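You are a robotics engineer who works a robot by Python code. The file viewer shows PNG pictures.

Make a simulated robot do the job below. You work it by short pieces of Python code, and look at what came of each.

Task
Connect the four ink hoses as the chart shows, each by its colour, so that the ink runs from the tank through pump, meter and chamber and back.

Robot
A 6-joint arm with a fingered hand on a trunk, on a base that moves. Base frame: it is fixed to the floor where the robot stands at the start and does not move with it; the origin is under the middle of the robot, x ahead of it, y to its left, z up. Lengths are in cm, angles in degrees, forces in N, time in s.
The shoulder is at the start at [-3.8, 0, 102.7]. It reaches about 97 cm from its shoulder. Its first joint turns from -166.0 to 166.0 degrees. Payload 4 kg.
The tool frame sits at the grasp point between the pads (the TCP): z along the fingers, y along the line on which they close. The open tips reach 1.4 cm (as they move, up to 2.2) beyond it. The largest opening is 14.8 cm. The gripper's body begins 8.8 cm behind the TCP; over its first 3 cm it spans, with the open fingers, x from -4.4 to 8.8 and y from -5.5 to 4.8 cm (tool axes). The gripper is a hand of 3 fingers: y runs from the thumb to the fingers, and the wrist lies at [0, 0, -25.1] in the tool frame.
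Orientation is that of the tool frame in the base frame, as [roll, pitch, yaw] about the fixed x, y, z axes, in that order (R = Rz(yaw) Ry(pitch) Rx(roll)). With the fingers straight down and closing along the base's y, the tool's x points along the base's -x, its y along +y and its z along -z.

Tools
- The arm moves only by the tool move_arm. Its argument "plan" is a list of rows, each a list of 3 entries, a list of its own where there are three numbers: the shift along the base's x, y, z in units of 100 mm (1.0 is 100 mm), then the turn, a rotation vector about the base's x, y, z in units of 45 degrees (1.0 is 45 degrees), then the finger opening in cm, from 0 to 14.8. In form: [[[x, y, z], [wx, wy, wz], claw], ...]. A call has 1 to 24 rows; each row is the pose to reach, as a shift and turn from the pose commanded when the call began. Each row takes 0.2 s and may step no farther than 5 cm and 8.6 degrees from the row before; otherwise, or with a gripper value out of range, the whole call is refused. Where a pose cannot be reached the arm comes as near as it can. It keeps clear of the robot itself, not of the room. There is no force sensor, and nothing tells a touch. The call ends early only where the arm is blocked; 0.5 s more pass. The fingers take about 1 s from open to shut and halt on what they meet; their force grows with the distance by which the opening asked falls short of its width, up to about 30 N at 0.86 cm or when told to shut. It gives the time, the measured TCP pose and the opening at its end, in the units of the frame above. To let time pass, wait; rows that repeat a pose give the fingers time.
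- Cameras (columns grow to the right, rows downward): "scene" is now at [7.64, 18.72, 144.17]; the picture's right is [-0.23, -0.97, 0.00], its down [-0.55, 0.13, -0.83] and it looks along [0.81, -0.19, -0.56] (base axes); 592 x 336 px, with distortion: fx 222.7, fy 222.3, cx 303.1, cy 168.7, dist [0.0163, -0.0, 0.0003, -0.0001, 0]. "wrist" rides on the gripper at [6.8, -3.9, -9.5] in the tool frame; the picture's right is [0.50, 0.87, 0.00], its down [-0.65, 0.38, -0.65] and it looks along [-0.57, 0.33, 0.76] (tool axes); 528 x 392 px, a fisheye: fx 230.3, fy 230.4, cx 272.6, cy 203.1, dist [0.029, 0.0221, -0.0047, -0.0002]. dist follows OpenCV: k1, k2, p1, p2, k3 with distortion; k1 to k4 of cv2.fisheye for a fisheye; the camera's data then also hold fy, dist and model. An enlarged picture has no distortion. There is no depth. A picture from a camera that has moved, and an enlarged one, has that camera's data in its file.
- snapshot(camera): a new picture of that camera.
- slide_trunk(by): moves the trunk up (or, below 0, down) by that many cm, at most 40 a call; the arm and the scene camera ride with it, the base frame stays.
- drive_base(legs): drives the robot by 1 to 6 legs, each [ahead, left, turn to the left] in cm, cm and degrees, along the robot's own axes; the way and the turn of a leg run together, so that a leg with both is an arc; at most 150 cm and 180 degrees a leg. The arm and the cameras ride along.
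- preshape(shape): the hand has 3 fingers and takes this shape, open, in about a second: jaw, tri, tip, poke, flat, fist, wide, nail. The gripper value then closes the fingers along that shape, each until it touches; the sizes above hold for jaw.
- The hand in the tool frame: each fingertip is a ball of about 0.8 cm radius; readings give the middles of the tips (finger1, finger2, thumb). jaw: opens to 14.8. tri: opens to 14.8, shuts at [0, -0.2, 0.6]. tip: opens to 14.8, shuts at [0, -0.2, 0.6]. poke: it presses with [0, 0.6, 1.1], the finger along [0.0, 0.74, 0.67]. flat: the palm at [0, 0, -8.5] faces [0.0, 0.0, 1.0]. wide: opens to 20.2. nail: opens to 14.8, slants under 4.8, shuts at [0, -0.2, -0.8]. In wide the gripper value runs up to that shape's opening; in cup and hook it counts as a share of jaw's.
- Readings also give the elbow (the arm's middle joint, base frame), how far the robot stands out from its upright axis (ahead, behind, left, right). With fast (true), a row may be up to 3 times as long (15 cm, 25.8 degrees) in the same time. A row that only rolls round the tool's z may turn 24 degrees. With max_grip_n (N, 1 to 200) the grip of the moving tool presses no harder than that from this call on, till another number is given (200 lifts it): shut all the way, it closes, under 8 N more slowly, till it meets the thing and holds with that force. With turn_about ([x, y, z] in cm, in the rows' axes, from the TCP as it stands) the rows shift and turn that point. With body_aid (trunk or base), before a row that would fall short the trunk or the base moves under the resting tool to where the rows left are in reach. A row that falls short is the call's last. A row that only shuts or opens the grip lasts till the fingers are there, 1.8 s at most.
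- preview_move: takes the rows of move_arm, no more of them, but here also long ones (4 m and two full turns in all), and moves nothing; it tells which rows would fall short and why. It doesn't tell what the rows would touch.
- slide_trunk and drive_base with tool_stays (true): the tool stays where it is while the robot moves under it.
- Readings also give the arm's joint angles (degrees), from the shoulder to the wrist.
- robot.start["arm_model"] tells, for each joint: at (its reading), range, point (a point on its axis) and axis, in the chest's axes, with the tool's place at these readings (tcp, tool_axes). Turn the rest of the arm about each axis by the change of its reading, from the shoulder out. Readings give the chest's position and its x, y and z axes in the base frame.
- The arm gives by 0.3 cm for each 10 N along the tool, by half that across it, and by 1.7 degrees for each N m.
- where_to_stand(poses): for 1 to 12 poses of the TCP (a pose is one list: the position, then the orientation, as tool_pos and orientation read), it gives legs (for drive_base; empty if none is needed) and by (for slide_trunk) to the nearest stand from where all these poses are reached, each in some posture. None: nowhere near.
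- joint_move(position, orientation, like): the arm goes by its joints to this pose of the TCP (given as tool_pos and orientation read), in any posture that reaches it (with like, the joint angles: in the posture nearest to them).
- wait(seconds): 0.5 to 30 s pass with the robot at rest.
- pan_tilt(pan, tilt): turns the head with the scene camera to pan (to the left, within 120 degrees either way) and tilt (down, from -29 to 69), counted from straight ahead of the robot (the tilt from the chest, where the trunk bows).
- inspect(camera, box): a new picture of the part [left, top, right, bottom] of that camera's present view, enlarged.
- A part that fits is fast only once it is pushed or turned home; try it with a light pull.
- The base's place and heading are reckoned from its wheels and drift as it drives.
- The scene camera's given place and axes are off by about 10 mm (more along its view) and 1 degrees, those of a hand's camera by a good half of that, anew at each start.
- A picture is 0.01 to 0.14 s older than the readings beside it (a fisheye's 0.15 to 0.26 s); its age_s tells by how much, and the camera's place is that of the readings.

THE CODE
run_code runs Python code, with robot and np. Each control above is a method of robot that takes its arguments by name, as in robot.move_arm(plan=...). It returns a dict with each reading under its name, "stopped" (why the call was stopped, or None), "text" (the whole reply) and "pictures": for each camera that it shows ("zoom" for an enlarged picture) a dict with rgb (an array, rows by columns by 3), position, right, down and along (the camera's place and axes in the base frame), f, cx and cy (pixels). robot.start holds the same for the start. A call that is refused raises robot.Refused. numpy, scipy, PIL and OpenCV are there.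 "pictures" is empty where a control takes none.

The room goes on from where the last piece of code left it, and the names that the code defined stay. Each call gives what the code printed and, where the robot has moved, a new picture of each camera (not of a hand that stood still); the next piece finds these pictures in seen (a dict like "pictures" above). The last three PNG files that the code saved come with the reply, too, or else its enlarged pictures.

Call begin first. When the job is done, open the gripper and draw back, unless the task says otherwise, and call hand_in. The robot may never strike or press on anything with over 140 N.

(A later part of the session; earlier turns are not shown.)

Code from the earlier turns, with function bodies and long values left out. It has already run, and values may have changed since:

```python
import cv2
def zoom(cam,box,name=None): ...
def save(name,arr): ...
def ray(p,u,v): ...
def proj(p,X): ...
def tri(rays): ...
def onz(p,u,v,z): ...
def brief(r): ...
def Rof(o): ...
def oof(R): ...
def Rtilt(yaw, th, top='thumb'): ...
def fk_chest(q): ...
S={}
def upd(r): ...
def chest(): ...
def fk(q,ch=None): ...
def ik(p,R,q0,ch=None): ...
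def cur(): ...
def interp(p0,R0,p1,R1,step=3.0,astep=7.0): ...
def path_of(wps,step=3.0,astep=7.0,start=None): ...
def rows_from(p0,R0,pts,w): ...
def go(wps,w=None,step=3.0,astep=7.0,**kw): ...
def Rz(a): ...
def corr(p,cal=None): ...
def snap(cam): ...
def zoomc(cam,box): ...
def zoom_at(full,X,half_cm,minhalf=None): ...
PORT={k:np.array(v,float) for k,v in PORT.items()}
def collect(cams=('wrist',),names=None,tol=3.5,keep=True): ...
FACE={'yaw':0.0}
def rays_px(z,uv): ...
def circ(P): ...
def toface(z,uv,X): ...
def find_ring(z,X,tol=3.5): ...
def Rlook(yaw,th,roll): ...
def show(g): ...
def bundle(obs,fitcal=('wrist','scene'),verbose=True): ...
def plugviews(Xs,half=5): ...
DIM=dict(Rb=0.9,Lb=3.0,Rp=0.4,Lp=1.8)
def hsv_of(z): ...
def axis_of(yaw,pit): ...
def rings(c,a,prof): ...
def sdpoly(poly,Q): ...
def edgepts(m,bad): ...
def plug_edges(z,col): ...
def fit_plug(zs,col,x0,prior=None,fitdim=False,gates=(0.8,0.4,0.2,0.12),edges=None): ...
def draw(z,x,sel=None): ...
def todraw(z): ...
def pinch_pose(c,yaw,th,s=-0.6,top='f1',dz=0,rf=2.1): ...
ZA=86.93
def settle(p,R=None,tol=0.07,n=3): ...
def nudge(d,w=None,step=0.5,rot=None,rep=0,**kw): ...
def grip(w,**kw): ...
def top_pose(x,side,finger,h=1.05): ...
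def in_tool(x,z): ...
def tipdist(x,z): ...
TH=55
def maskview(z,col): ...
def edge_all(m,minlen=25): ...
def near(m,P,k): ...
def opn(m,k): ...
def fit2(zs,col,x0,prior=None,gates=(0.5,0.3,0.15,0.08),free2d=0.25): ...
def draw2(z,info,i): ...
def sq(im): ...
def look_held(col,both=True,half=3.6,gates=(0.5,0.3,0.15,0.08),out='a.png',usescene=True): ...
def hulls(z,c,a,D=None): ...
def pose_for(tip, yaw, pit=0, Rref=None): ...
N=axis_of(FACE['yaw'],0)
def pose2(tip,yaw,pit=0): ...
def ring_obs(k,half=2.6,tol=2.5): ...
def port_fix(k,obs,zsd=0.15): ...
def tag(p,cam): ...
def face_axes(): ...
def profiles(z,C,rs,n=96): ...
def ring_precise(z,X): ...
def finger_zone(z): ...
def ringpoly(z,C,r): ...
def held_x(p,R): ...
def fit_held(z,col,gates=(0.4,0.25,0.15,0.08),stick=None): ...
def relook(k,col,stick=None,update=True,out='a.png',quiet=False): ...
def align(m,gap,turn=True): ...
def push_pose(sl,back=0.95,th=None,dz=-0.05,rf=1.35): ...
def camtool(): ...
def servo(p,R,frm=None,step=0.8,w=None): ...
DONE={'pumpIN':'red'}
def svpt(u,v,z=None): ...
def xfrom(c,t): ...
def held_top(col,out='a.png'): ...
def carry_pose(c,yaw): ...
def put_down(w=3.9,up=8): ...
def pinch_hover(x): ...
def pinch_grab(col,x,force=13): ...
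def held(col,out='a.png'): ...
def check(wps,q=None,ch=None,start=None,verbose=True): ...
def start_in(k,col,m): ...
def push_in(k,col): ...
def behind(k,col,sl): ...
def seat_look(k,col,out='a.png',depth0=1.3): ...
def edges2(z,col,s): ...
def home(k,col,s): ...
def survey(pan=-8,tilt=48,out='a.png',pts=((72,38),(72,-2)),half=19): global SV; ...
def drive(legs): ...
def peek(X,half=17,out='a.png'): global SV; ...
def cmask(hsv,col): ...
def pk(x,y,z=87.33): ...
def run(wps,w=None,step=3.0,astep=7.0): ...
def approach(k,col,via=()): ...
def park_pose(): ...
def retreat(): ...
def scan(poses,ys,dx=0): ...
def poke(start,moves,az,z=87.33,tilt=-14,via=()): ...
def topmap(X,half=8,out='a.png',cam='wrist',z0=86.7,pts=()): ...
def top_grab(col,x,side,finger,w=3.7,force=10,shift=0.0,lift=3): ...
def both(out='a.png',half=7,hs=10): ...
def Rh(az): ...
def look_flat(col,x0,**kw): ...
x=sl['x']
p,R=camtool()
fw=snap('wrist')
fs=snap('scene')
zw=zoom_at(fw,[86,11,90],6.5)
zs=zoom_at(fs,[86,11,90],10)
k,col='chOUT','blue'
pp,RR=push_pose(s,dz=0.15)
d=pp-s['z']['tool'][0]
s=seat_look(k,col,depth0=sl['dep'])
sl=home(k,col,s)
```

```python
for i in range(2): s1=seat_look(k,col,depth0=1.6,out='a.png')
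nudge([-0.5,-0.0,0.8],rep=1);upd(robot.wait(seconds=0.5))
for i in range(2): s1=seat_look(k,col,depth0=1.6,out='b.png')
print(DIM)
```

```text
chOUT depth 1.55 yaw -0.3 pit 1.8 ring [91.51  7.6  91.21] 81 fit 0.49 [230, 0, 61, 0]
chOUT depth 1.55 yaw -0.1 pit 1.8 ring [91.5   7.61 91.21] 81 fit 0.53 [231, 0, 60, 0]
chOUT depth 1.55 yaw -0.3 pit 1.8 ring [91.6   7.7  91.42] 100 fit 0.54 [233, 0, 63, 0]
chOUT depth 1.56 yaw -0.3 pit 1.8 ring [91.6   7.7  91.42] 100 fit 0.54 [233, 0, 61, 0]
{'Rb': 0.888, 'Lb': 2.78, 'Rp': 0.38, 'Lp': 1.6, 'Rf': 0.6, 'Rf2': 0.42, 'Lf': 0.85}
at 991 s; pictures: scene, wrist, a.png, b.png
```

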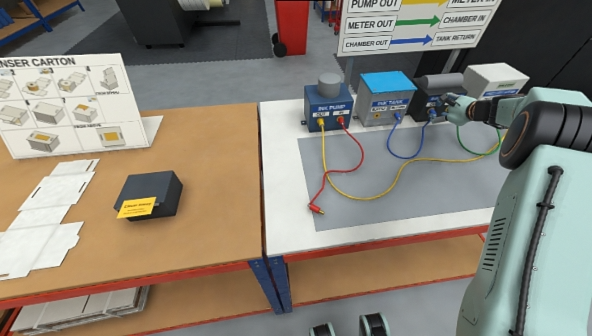

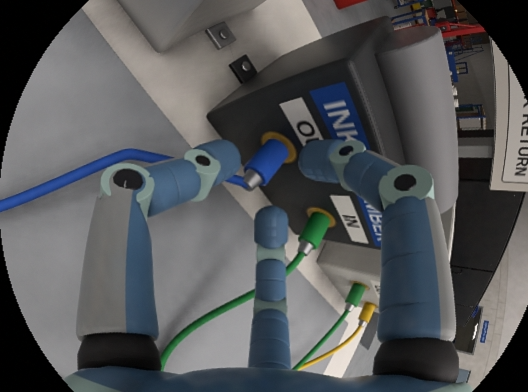

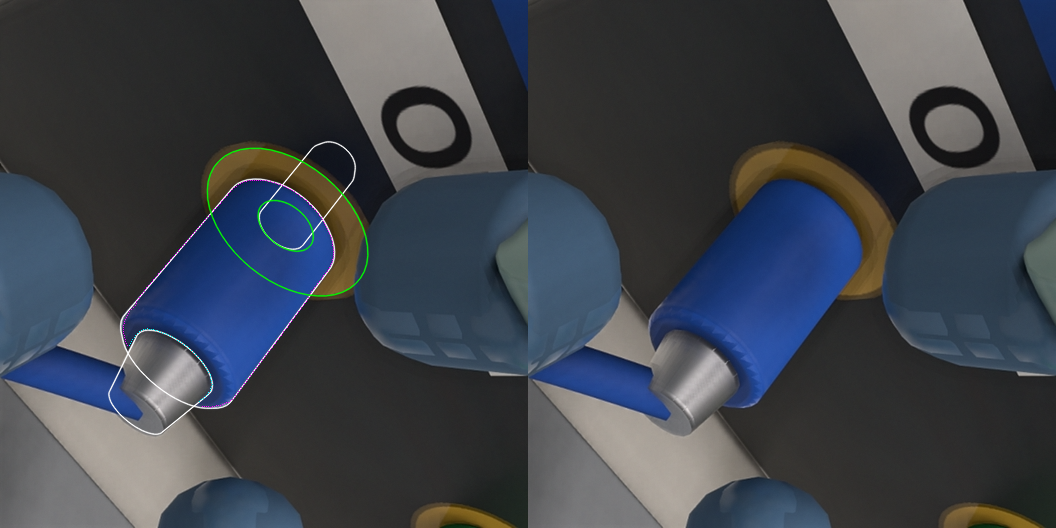

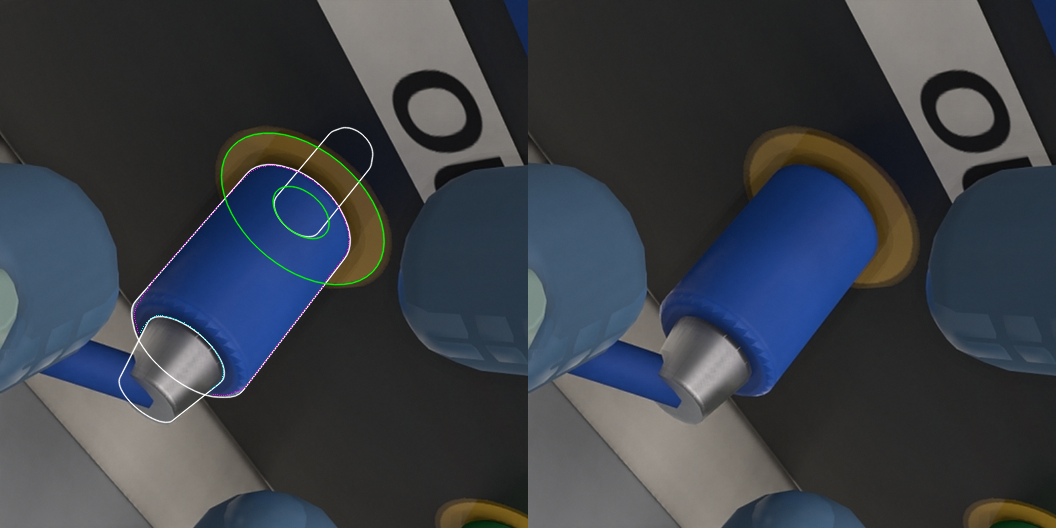

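```python
s=behind(k,col,s1)
t0=s['z']['tool'][0].copy()
for d in (1.1,0.4):
    nudge(d*N,step=0.2,rep=1);upd(robot.wait(seconds=0.5))
    s3=seat_look(k,col,out='b.png',depth0=1.6);print('moved',s3['z']['tool'][0]-t0,S['width'])
nudge(-1.2*N,step=0.4);grip(3.6,max_grip_n=12);nudge(-0.7*N+[0,0,0.7],rep=1);upd(robot.wait(seconds=0.5))
sl=seat_look(k,col,depth0=1.6)
```

```text
chOUT depth 1.59 yaw -0.5 pit 1.9 ring [91.31  7.55 91.52] 54 fit 0.66 [169, 0, 63, 59]
rest [-0.03  0.04  0.08]
chOUT depth 1.53 yaw -2.4 pit -1.1 ring [91.38  7.66 91.29] 67 fit 0.45 [107, 0, 16, 59]
  f1 axial -1.40 radial 1.47  f2 axial -2.21 radial 1.42  th axial -2.30 radial 0.89 | plug in tool [0.67 0.3  2.4 ] [0.46 0.32 0.83]
chOUT depth 1.60 yaw -1.1 pit -0.1 ring [91.39  7.64 91.42] 64 fit 0.43 [91, 0, 21, 131]
moved [ 0.51 -0.13  0.28] 1.39
chOUT depth 1.60 yaw -1.4 pit -0.6 ring [91.41  7.59 91.53] 65 fit 0.34 [89, 0, 22, 99]
moved [ 0.63 -0.21  0.4 ] 1.43
chOUT depth 1.63 yaw 0.2 pit 0.9 ring [91.55  7.54 91.38] 65 fit 0.54 [217, 0, 63, 17]
at 1002 s; pictures: scene, wrist, b.png, a.png
```

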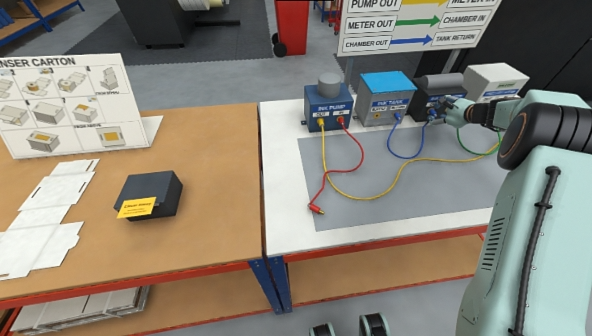

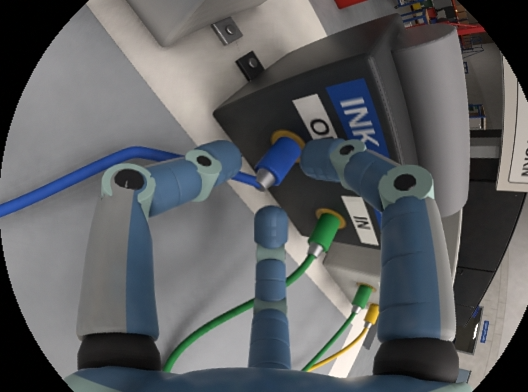

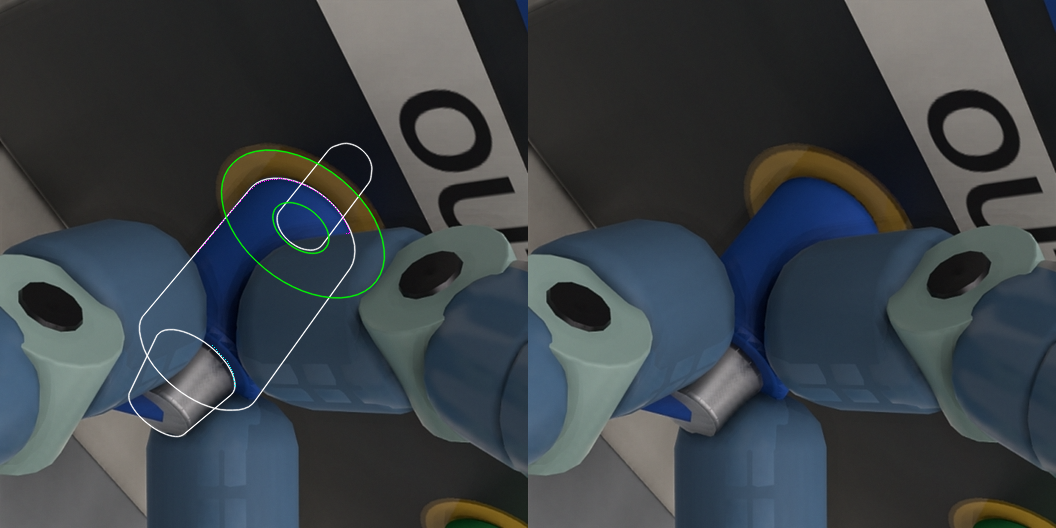

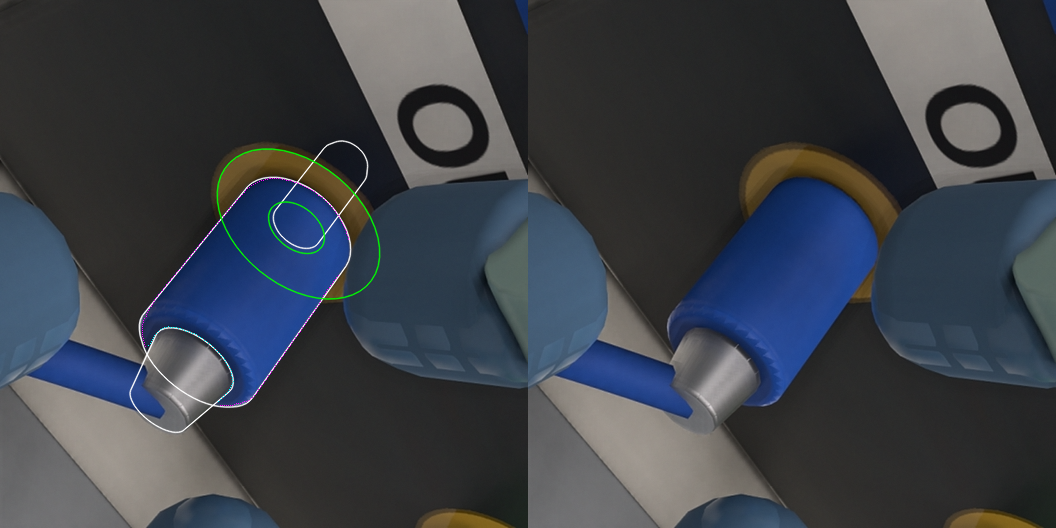

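```python
DONE['chOUT']='blue';retreat();print(cur()[0],S['robot x, y, heading'])
f=survey(pan=0,tilt=52,pts=((70,48),(60,60)),half=20)
z=zoom_at(f,[59,60.7,86.7],6); save('b.png',cv2.resize(z['rgb'],None,fx=1.6,fy=1.6))
```

```text
check: maxerr 0.00  min|j5| 37 min elbow 53 dq [ 1.  5.  0.  6. 14.  9. 13.] j4 max 78 j6 max 42 end [37.  3.  0. 83. 10. 76. 42.]
[ 61.14  25.19 114.96] [21.01, 51.38, -0.1]
at 1007 s; pictures: scene, wrist, a.png, b.png
```

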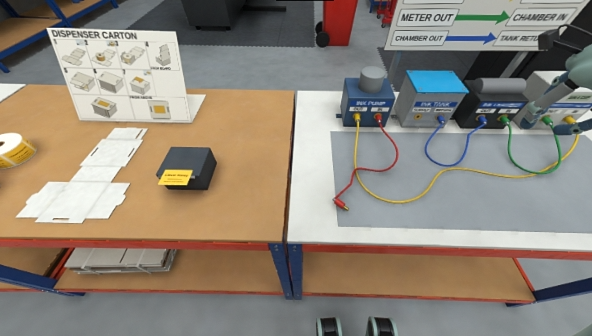

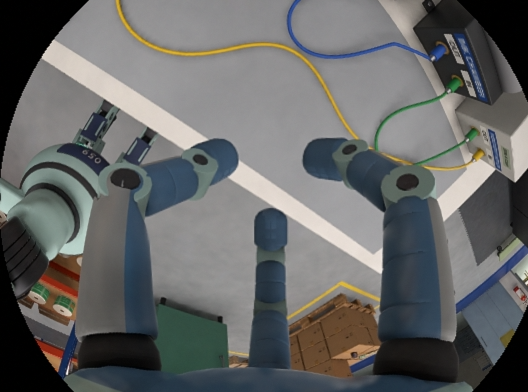

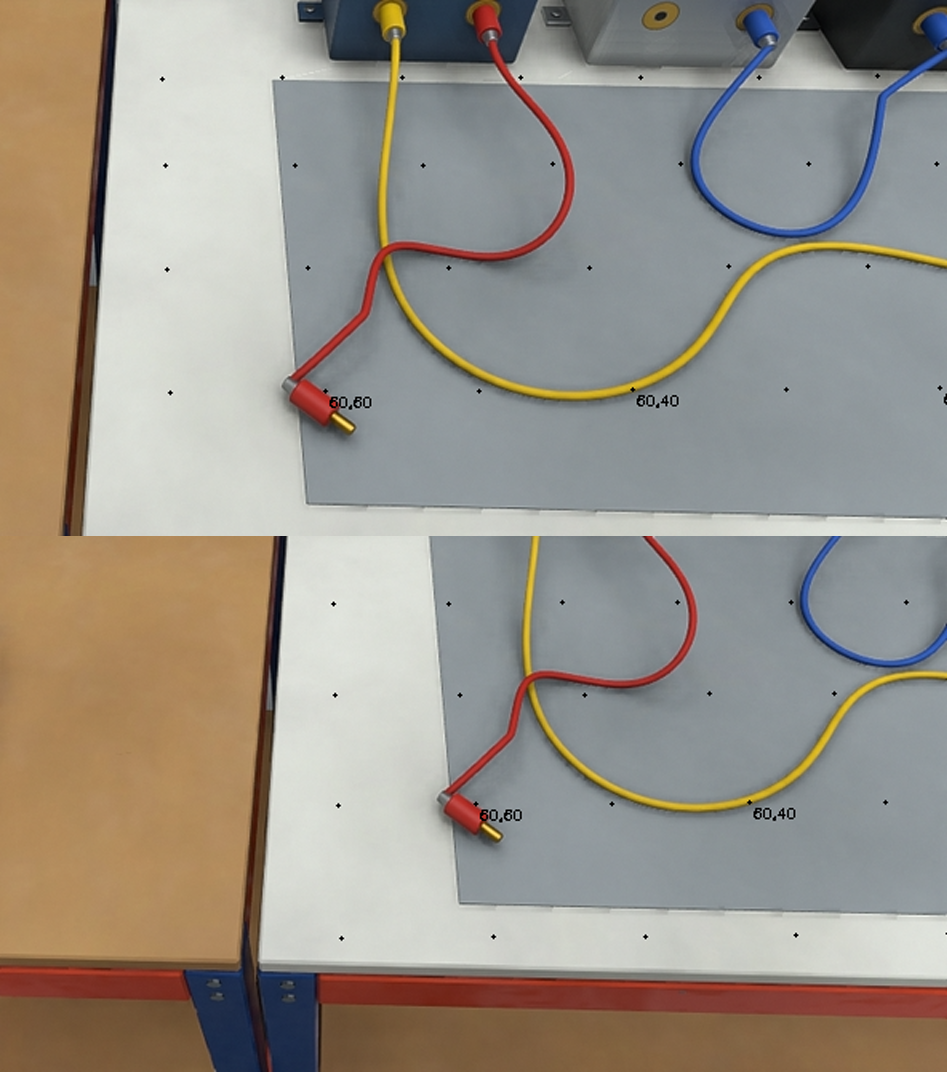

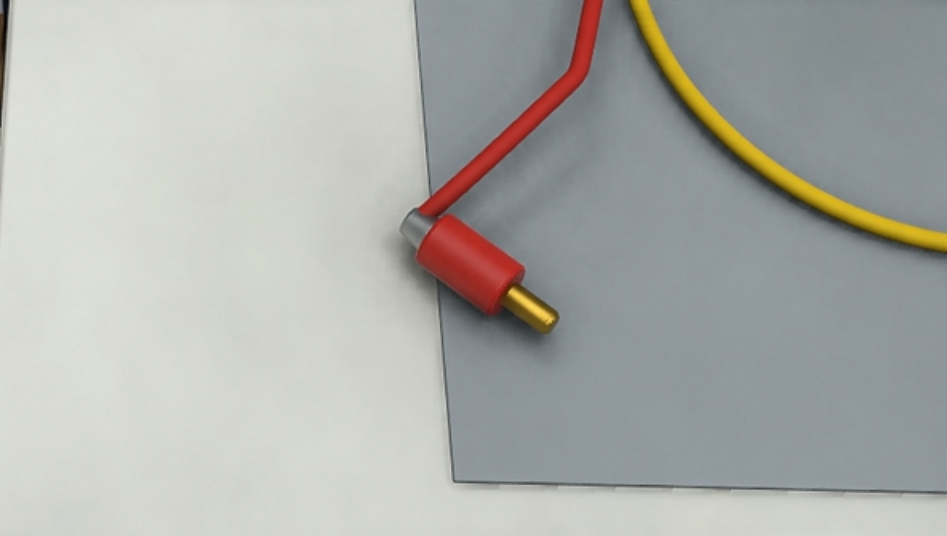

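```python
x=xfrom((312,401),(352,430));print(x)
x[3]=-128
pp,RR=top_pose(x,1,'f1')
run([(np.array([60,45,108]),Rtilt(-20,0,'f1')),(pp+[0,0,10],RR),(pp+[0,0,5],RR)],w=3.9)
upd(robot.wait(seconds=0.7))
topmap([62,58],half=10,out='a.png')
x=look_flat('red',x,out='b.png');print(x)
```

```text
[  59.07   60.99   86.93 -132.38    0.  ]
check: maxerr 0.00  min|j5| 49 min elbow 82 dq [4. 2. 0. 3. 1. 4. 7.] j4 max 9 j6 max 115 end [-15.   5.   0. 116.  -4.  49. 115.]
plug red [  59.12   60.86   86.86 -133.13    0.29] rms 0.77 [[161, 59, 38, 0]] score 35
[  59.12   60.86   86.86 -133.13    0.29]
at 1012 s; pictures: scene, wrist, a.png, b.png
```

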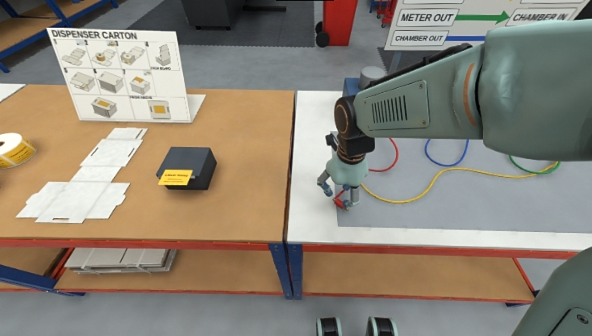

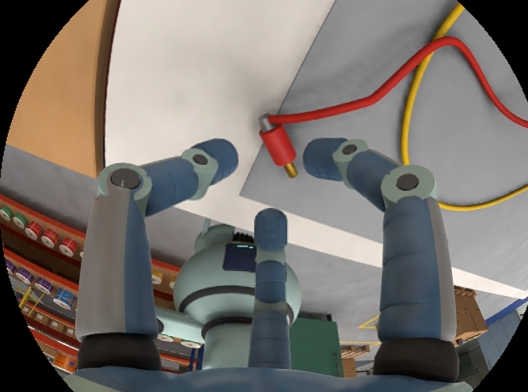

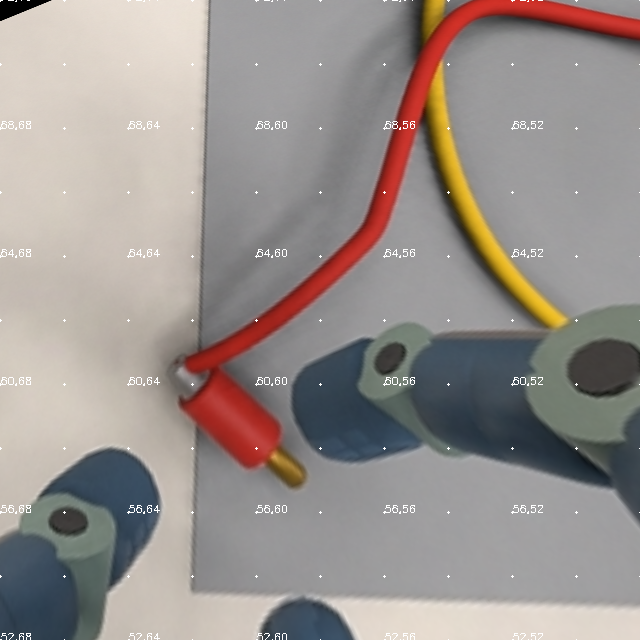

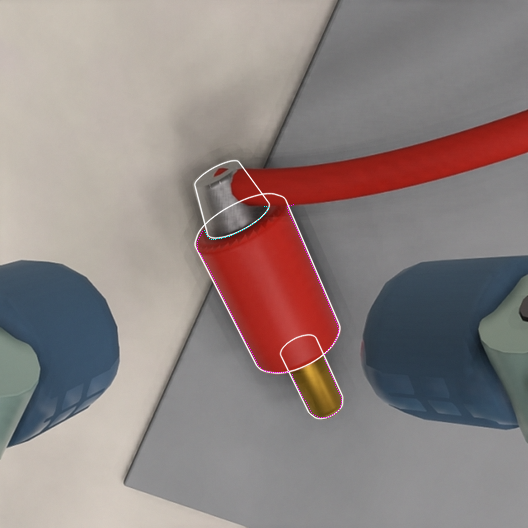

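```python
h=top_grab('red',x,1,'f1',w=3.5,shift=0.15,lift=2);print(h)
```

```text
target [58.69 61.06 87.56] at [58.53 61.13 87.72]
1.64 [[1.82, 0.99, 0.6], [-1.29, 0.75, 0.43], [0.0, -1.11, 0.44]]
held [  59.23   60.83   88.66 -140.92    2.51] rms 0.99 [[89, 47, 50, 80]]
  f1 axial 0.12 radial 1.43  f2 axial 1.84 radial 1.29  th axial -0.42 radial 1.44 | plug in tool [0.79 0.06 0.94] [-0.61  0.79 -0.05]
[  59.23   60.83   88.66 -140.92    2.51]
at 1017 s; pictures: scene, wrist, a.png
```

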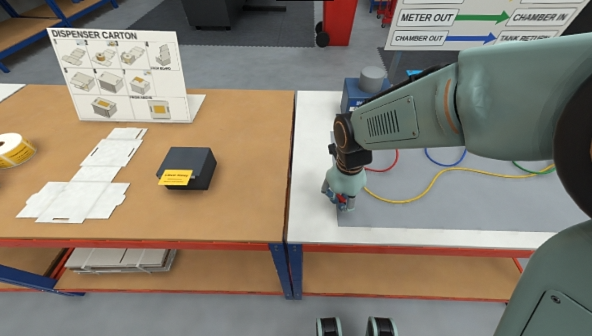

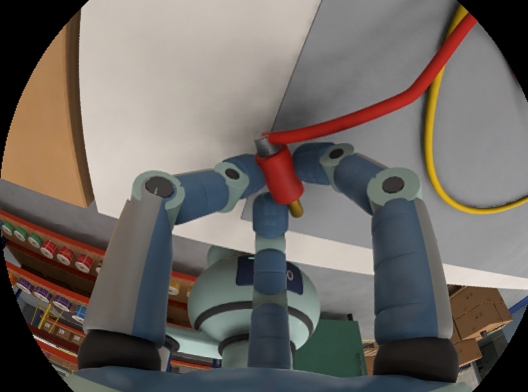

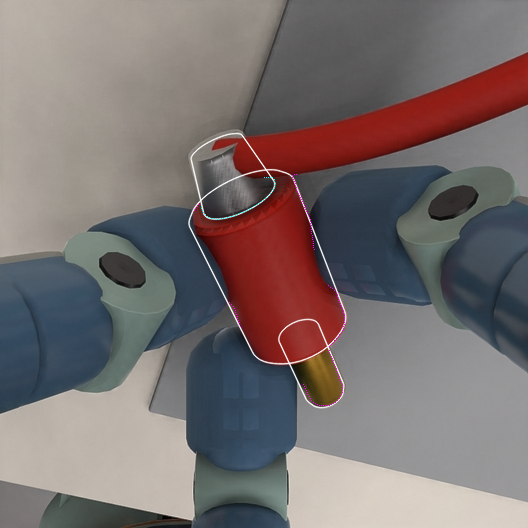

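```python
run([carry_pose([55.5,56,89],-142),carry_pose([54,49,89],-135),carry_pose([55,42,89],-112)],step=1.5,astep=5);upd(robot.wait(seconds=0.6))
print(S['width'])
peek([68,45,86.5],half=22,out='a.png')
```

```text
check: maxerr 0.00  min|j5| 40 min elbow 118 dq [ 4.  2.  0.  3.  1.  1. 10.] j4 max 4 j6 max 120 end [ 15.   2.   0. 126.   4.  42.  56.]
1.56
at 1021 s; pictures: scene, wrist, a.png
```

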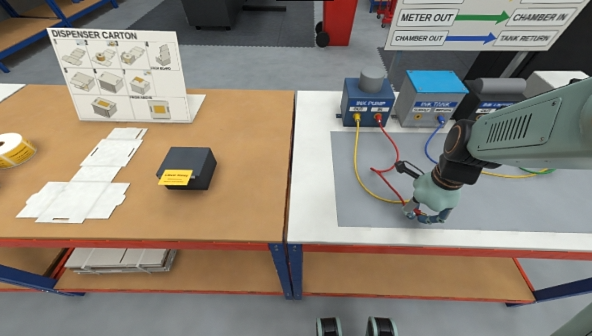

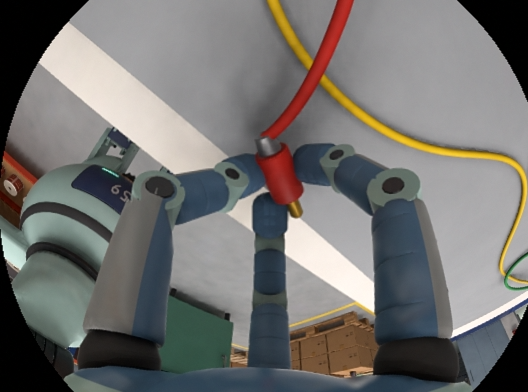

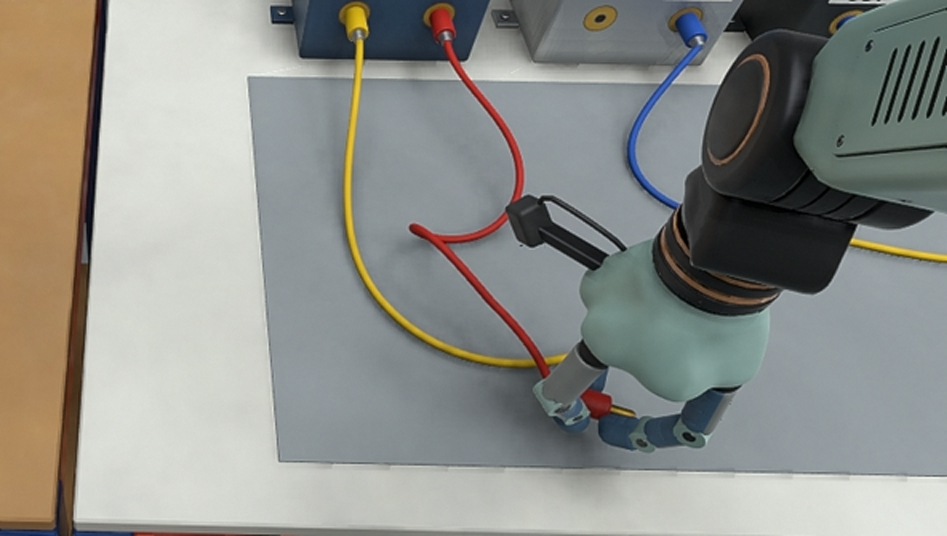

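```python
run([carry_pose([56,36,89],-108),carry_pose([58,30,89],-95)],step=1.5,astep=5);upd(robot.wait(seconds=0.6))
print(S['width'])
peek([70,42,86.5],half=20,out='a.png')
zw=zoom_at(snap('wrist'),[72,42,87],14);save('b.png',cv2.resize(zw['rgb'],None,fx=1.4,fy=1.4))
```

```text
check: maxerr 0.00  min|j5| 42 min elbow 112 dq [3. 2. 0. 3. 1. 1. 7.] j4 max 8 j6 max 56 end [ 30.  12.   0. 112.   8.  47.  22.]
1.69
Traceback (most recent call last):
  File "code139", line 4, in <module>
    zw=zoom_at(snap('wrist'),[72,42,87],14);save('b.png',cv2.resize(zw['rgb'],None,fx=1.4,fy=1.4))
                                                                    ~~^^^^^^^
TypeError: 'NoneType' object is not subscriptable
at 1025 s; pictures: scene, wrist, a.png
```

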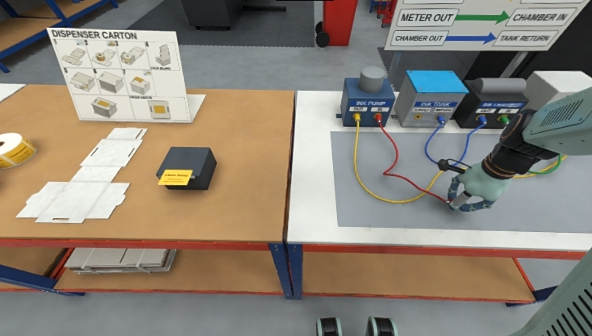

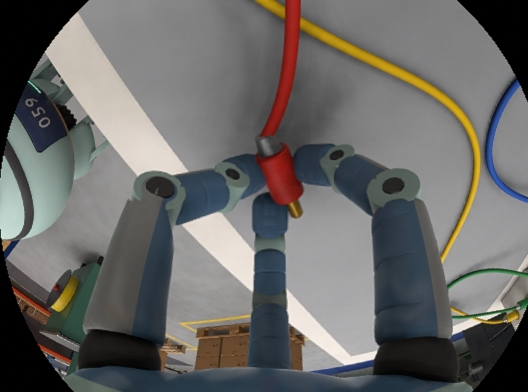

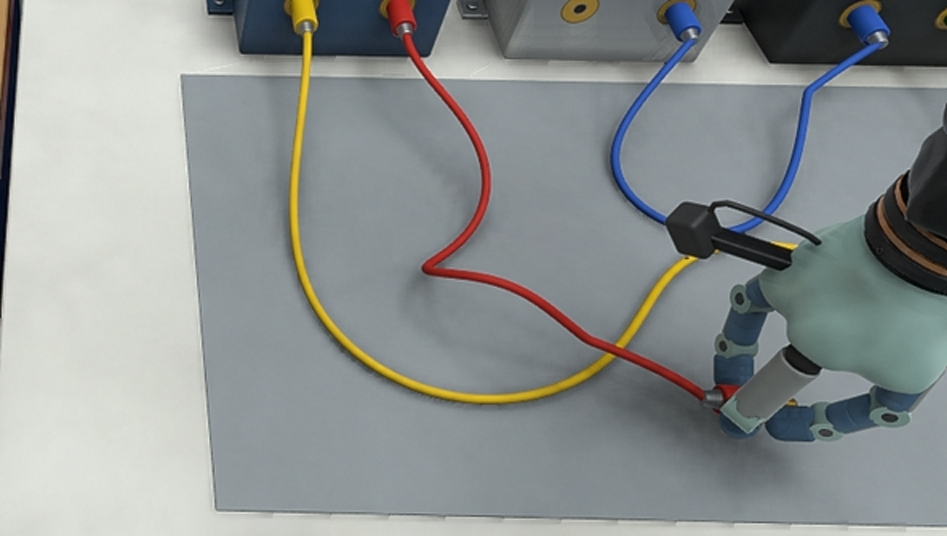

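```python
run([carry_pose([63,28,89],-75),carry_pose([69,30,89],-55),carry_pose([74,32,89],-42)],step=1.5,astep=5);upd(robot.wait(seconds=0.6))
print(S['width'])
peek([72,40,86.5],half=20,out='a.png')
```

```text
check: maxerr 0.00  min|j5| 46 min elbow 77 dq [2. 3. 0. 6. 1. 3. 6.] j4 max 8 j6 max 22 end [ 21.  31.   0.  77.   5.  61. -18.]
1.6
at 1029 s; pictures: scene, wrist, a.png
```

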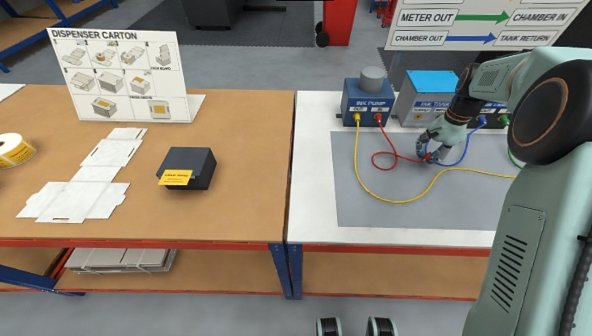

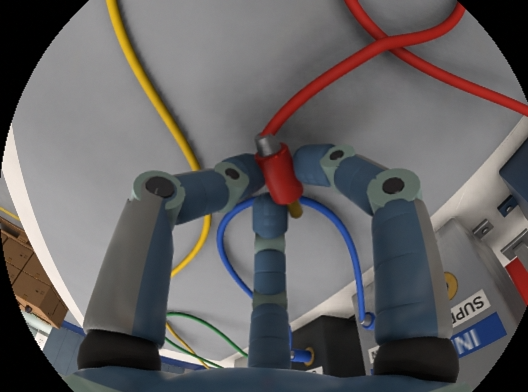

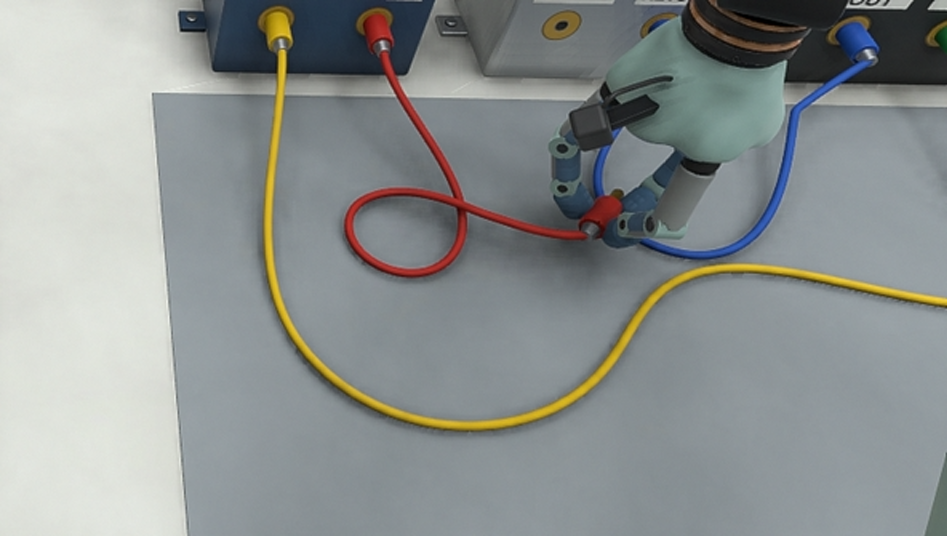

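```python
run([carry_pose([69,30,89],-55),carry_pose([62,29,89],-80),carry_pose([56,28,89],-105),carry_pose([54,25,88.6],-118)],step=1.3,astep=5);upd(robot.wait(seconds=1.0))
print(S['width'])
peek([70,38,86.5],half=21,out='a.png')
```

```text
check: maxerr 0.00  min|j5| 46 min elbow 77 dq [2. 3. 0. 6. 1. 3. 5.] j4 max 10 j6 max 35 end [ 39.  13.   0. 114.  10.  46.  35.]
1.64
at 1034 s; pictures: scene, wrist, a.png
```

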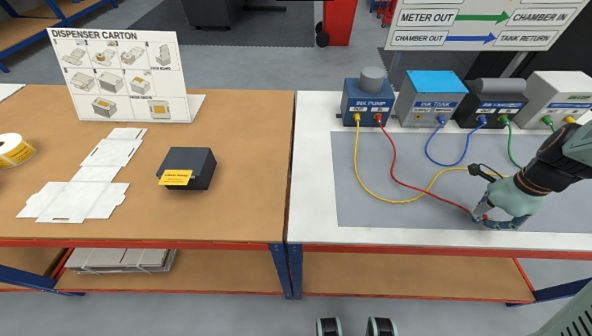

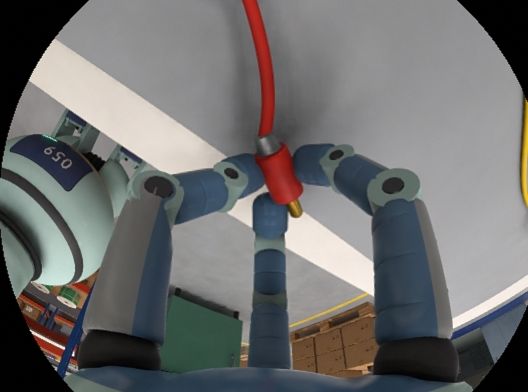

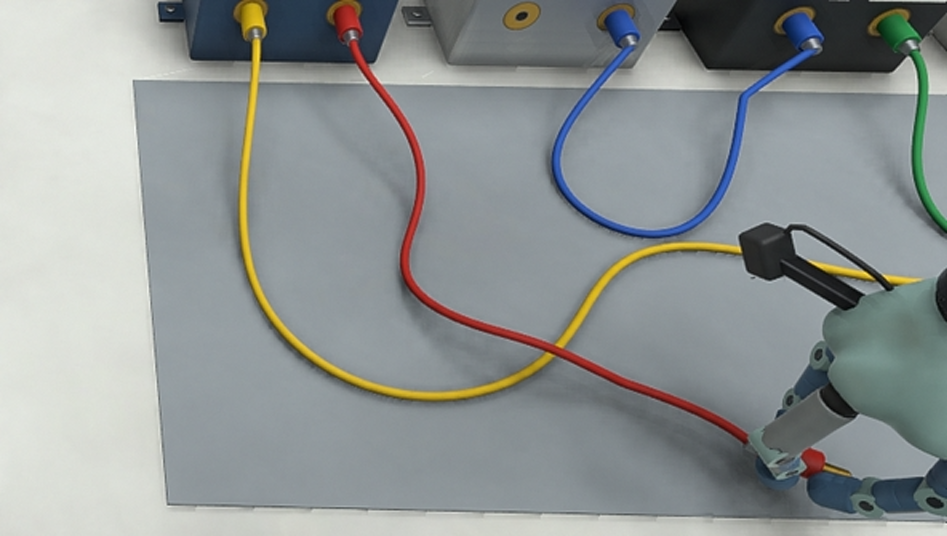

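```python
run([carry_pose([58,21,88.6],-110),carry_pose([64,19,88.8],-92),carry_pose([70,21,89],-72)],step=1.3,astep=5);upd(robot.wait(seconds=0.7))
print(S['width'])
peek([72,36,86.5],half=20,out='a.png')
```

```text
check: maxerr 0.00  min|j5| 45 min elbow 76 dq [2. 4. 0. 6. 0. 2. 5.] j4 max 10 j6 max 35 end [32. 33.  0. 76.  7. 62. -1.]
1.6
at 1038 s; pictures: scene, wrist, a.png
```

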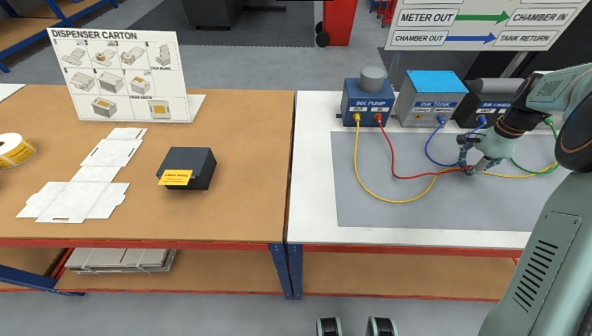

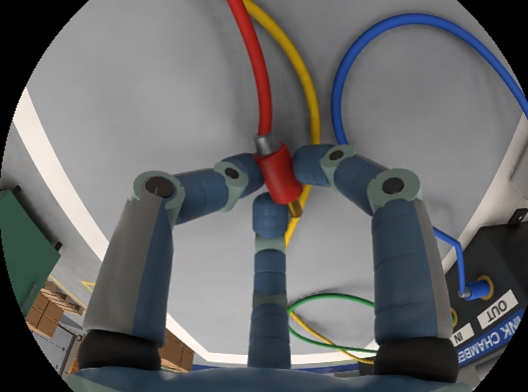

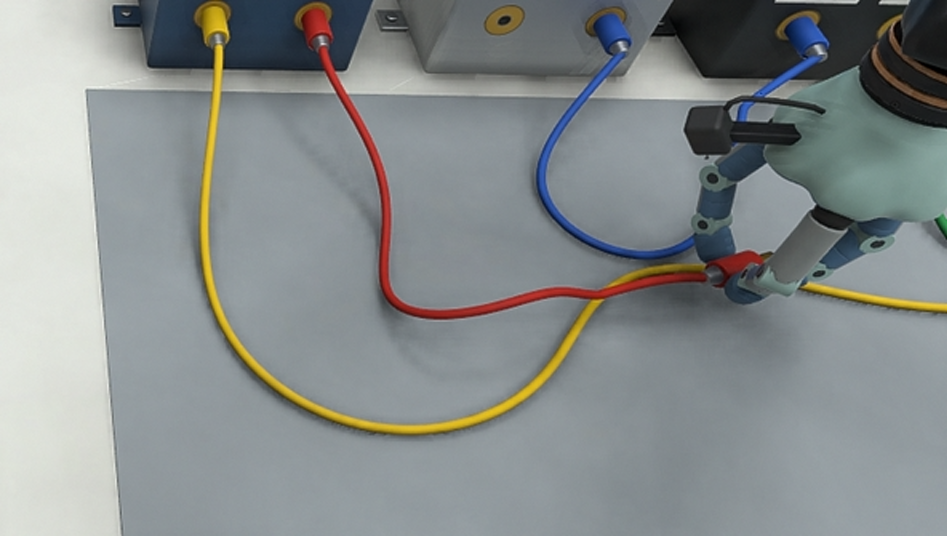

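```python
run([carry_pose([75,23.5,89.8],-58),carry_pose([79,28,90],-42)],step=1.3,astep=5);upd(robot.wait(seconds=0.7))
peek([74,36,86.5],half=18,out='a.png')
run([carry_pose([81.5,33,89.5],-28)],step=1.3,astep=5);upd(robot.wait(seconds=0.7))
print(S['width'])
peek([74,36,86.5],half=18,out='b.png')
```

```text
check: maxerr 0.00  min|j5| 62 min elbow 56 dq [2. 2. 0. 5. 1. 2. 3.] j4 max 6 j6 max 19 end [ 22.  42.   0.  56.   4.  72. -19.]
check: maxerr 0.00  min|j5| 73 min elbow 52 dq [2. 1. 0. 1. 0. 1. 3.] j4 max 4 j6 max 28 end [ 17.  44.   0.  52.   3.  74. -28.]
1.56
at 1044 s; pictures: scene, wrist, a.png, b.png
```

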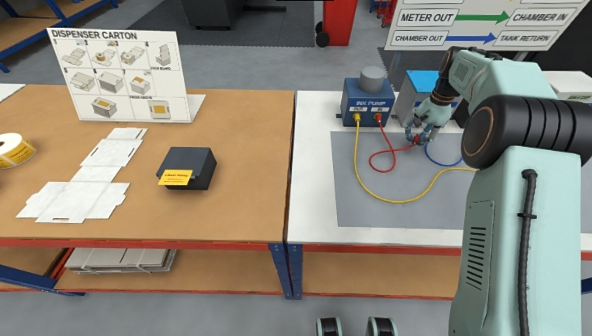

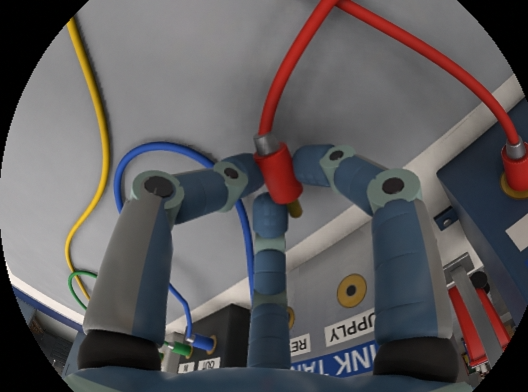

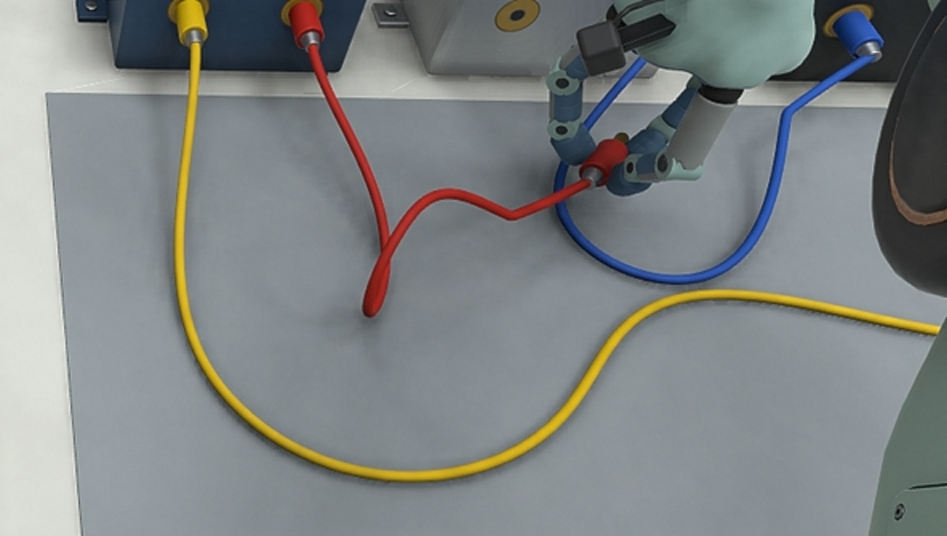

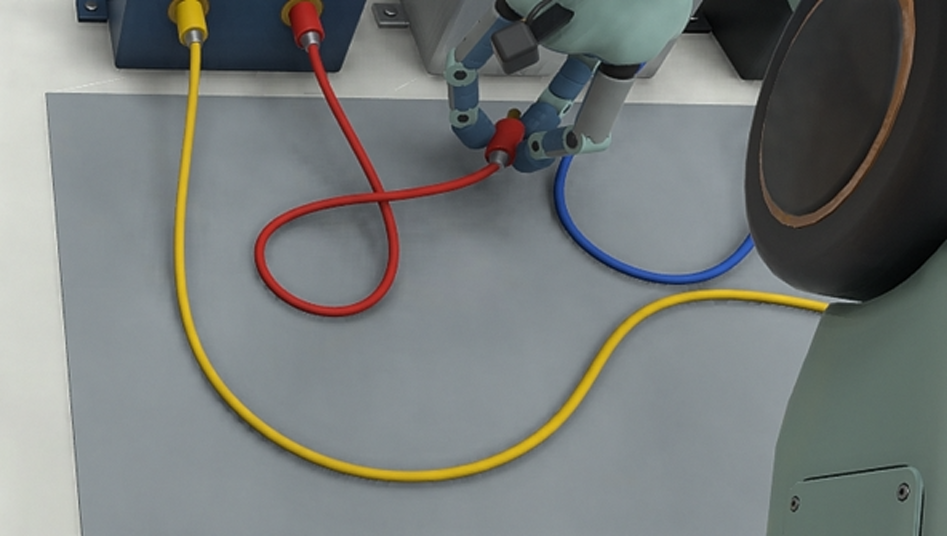

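```python
run([carry_pose([83,33.5,88.0],-22)],step=0.8,astep=4);upd(robot.wait(seconds=0.5))
X=put_down(w=3.7,up=4);print(X);upd(robot.wait(seconds=0.8))
topmap([79,36],half=10,out='a.png')
peek([78,38,86.5],half=14,out='c.png')
X=look_flat('red',X,out='b.png');print(X)
```

```text
check: maxerr 0.00  min|j5| 74 min elbow 47 dq [1. 4. 0. 5. 0. 1. 5.] j4 max 3 j6 max 33 end [ 16.  48.   0.  47.   3.  76. -33.]
[ 83.25  33.59  86.93 -21.72   0.  ]
plug red [ 83.15  33.65  86.85 -27.35  -0.06] rms 0.66 [[175, 58, 42, 0]] score 35
[ 83.15  33.65  86.85 -27.35  -0.06]
at 1050 s; pictures: scene, wrist, a.png, c.png, b.png
```

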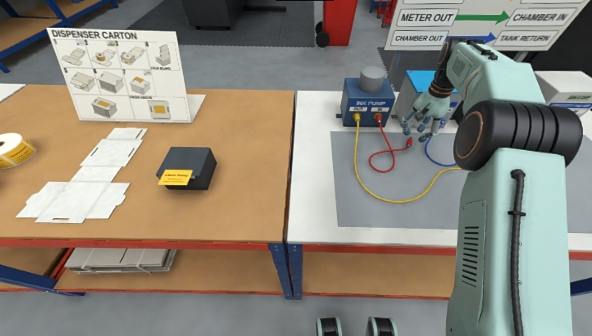

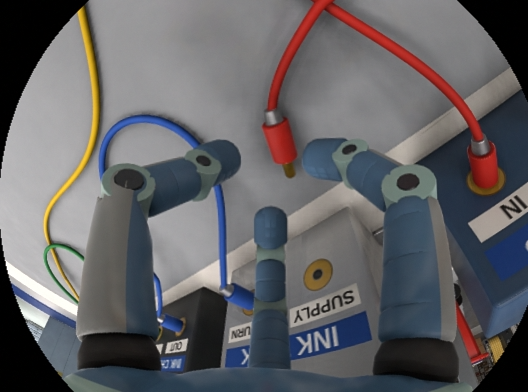

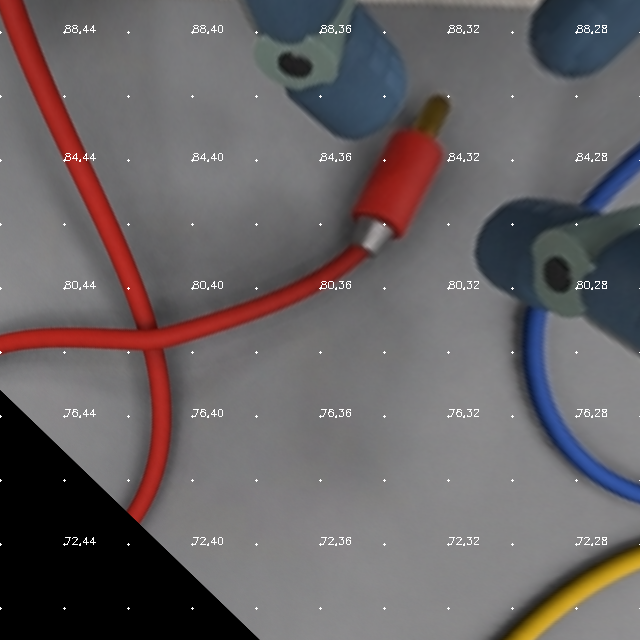

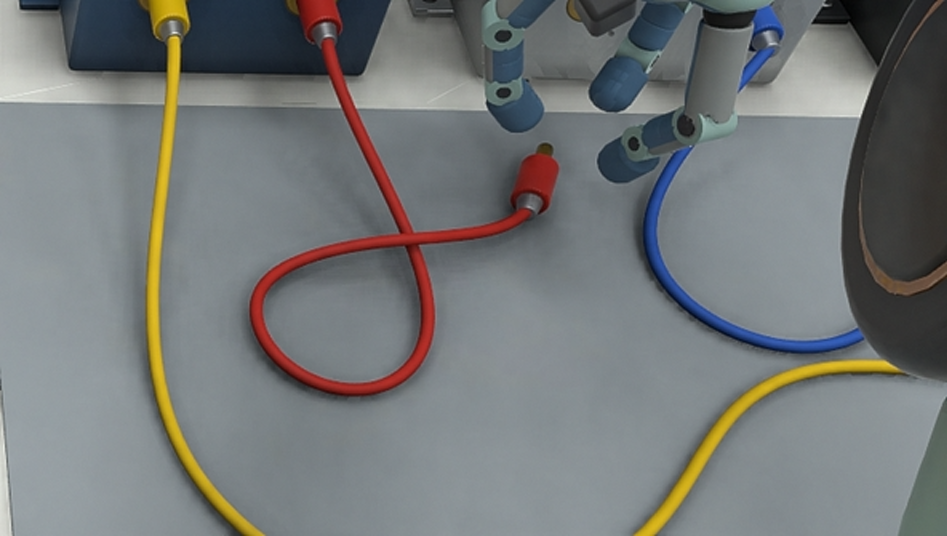

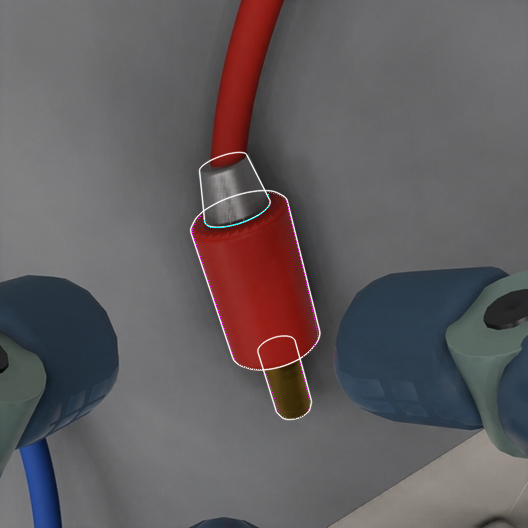

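```python
p0,R0=cur()
run([(p0+[-2,0,5],R0),(np.array([77,31,101]),Rtilt(30,5,'f1')),(np.array([75,26,101]),Rtilt(10,25,'f1'))],w=3.6)
PORT['tankSUP']=np.array([92.25,29.5,91.35])
ph,RR=pinch_hover(X)
pp,_=pinch_pose([X[0],X[1],ZA],X[3],TH,s=-0.45,rf=1.67,dz=-0.12)
pi,RI=pinch_pose(PORT['tankSUP']-1.5*N,FACE['yaw'],TH,s=-0.45,rf=1.67,dz=0)
scan([(ph+[0,0,3],RR),(pp,RR),(pi,RI),(pi+2*N,RI)],[70,72,74,76,78,80,82])
upd(robot.pan_tilt(pan=60,tilt=65));f=snap('scene');save('a.png',cv2.resize(f['rgb'],None,fx=1.6,fy=1.6))
upd(robot.pan_tilt(pan=-25,tilt=48))
```

```text
check: maxerr 0.00  min|j5| 51 min elbow 45 dq [2. 3. 0. 5. 5. 5. 6.] j4 max 29 j6 max 34 end [32. 19.  0. 86. 29. 51.  3.]
70 [101. 157.  14. -94.] [  96.  163.   17. -101.] [ 63.  77.  33. -31.] [ 56.  72.  33. -24.]
72 [ 99. 148.  13. -87.] [ 94. 157.  16. -95.] [ 58.  74.  35. -27.] [ 51.  69.  35. -21.]
74 [ 96. 139.  14. -79.] [ 91. 149.  16. -89.] [ 53.  71.  37. -24.] [ 45.  65.  38. -17.]
76 [ 94. 131.  14. -71.] [ 88. 142.  15. -82.] [ 46.  67.  39. -20.] [ 37.  61.  41. -12.]
78 [ 91. 122.  14. -64.] [ 85. 133.  15. -74.] [ 38.  63.  42. -15.] [23. 56. 45. -4.]
80 [ 88. 114.  15. -56.] [ 82. 125.  15. -67.] [26. 58. 46. -8.] -
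82 [ 85. 107.  15. -49.] [ 79. 117.  15. -59.] - -
at 1057 s; pictures: scene, wrist, a.png
```

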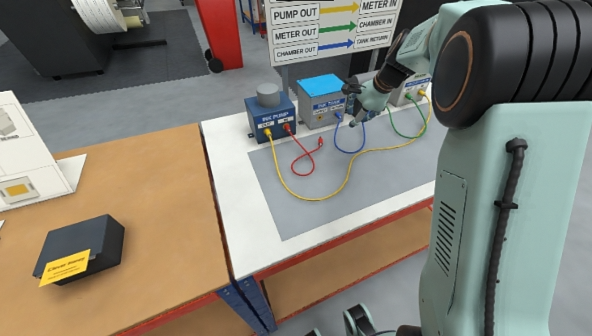

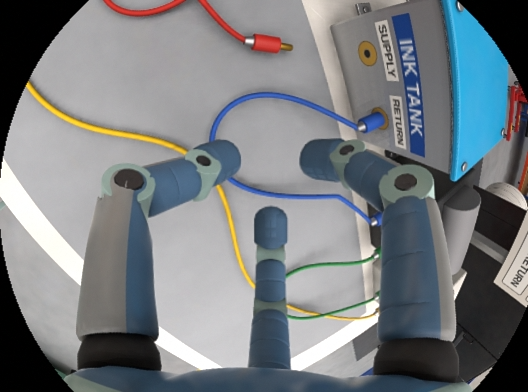

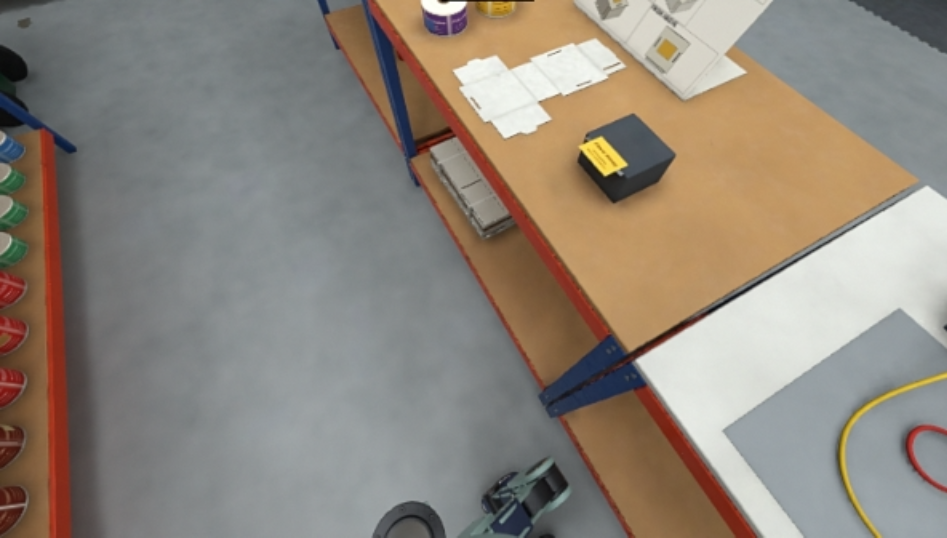

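```python
drive([[0,23.5,0]]);print(S['robot x, y, heading'])
z=peek([80,34,86.5],half=14,out='a.png')
ph,RR=pinch_hover(X)
wps=[(np.array([77,36,100]),Rtilt(5,28,'f1')),(ph+[0,0,3],RR),(ph,RR)]
check(wps)
```

```text
base [21.59, 75.71, -0.2] None [74.98, 50.03, 101.13] 3.66
[21.59, 75.71, -0.2]
check: maxerr 0.00  min|j5| 14 min elbow 64 dq [ 2.  4.  0.  8. 40. 10. 34.] j4 max 142 j6 max 83 end [ 35.  33.   0.  95. 142.  16. -83.]
at 1059 s; pictures: scene, wrist, a.png
```

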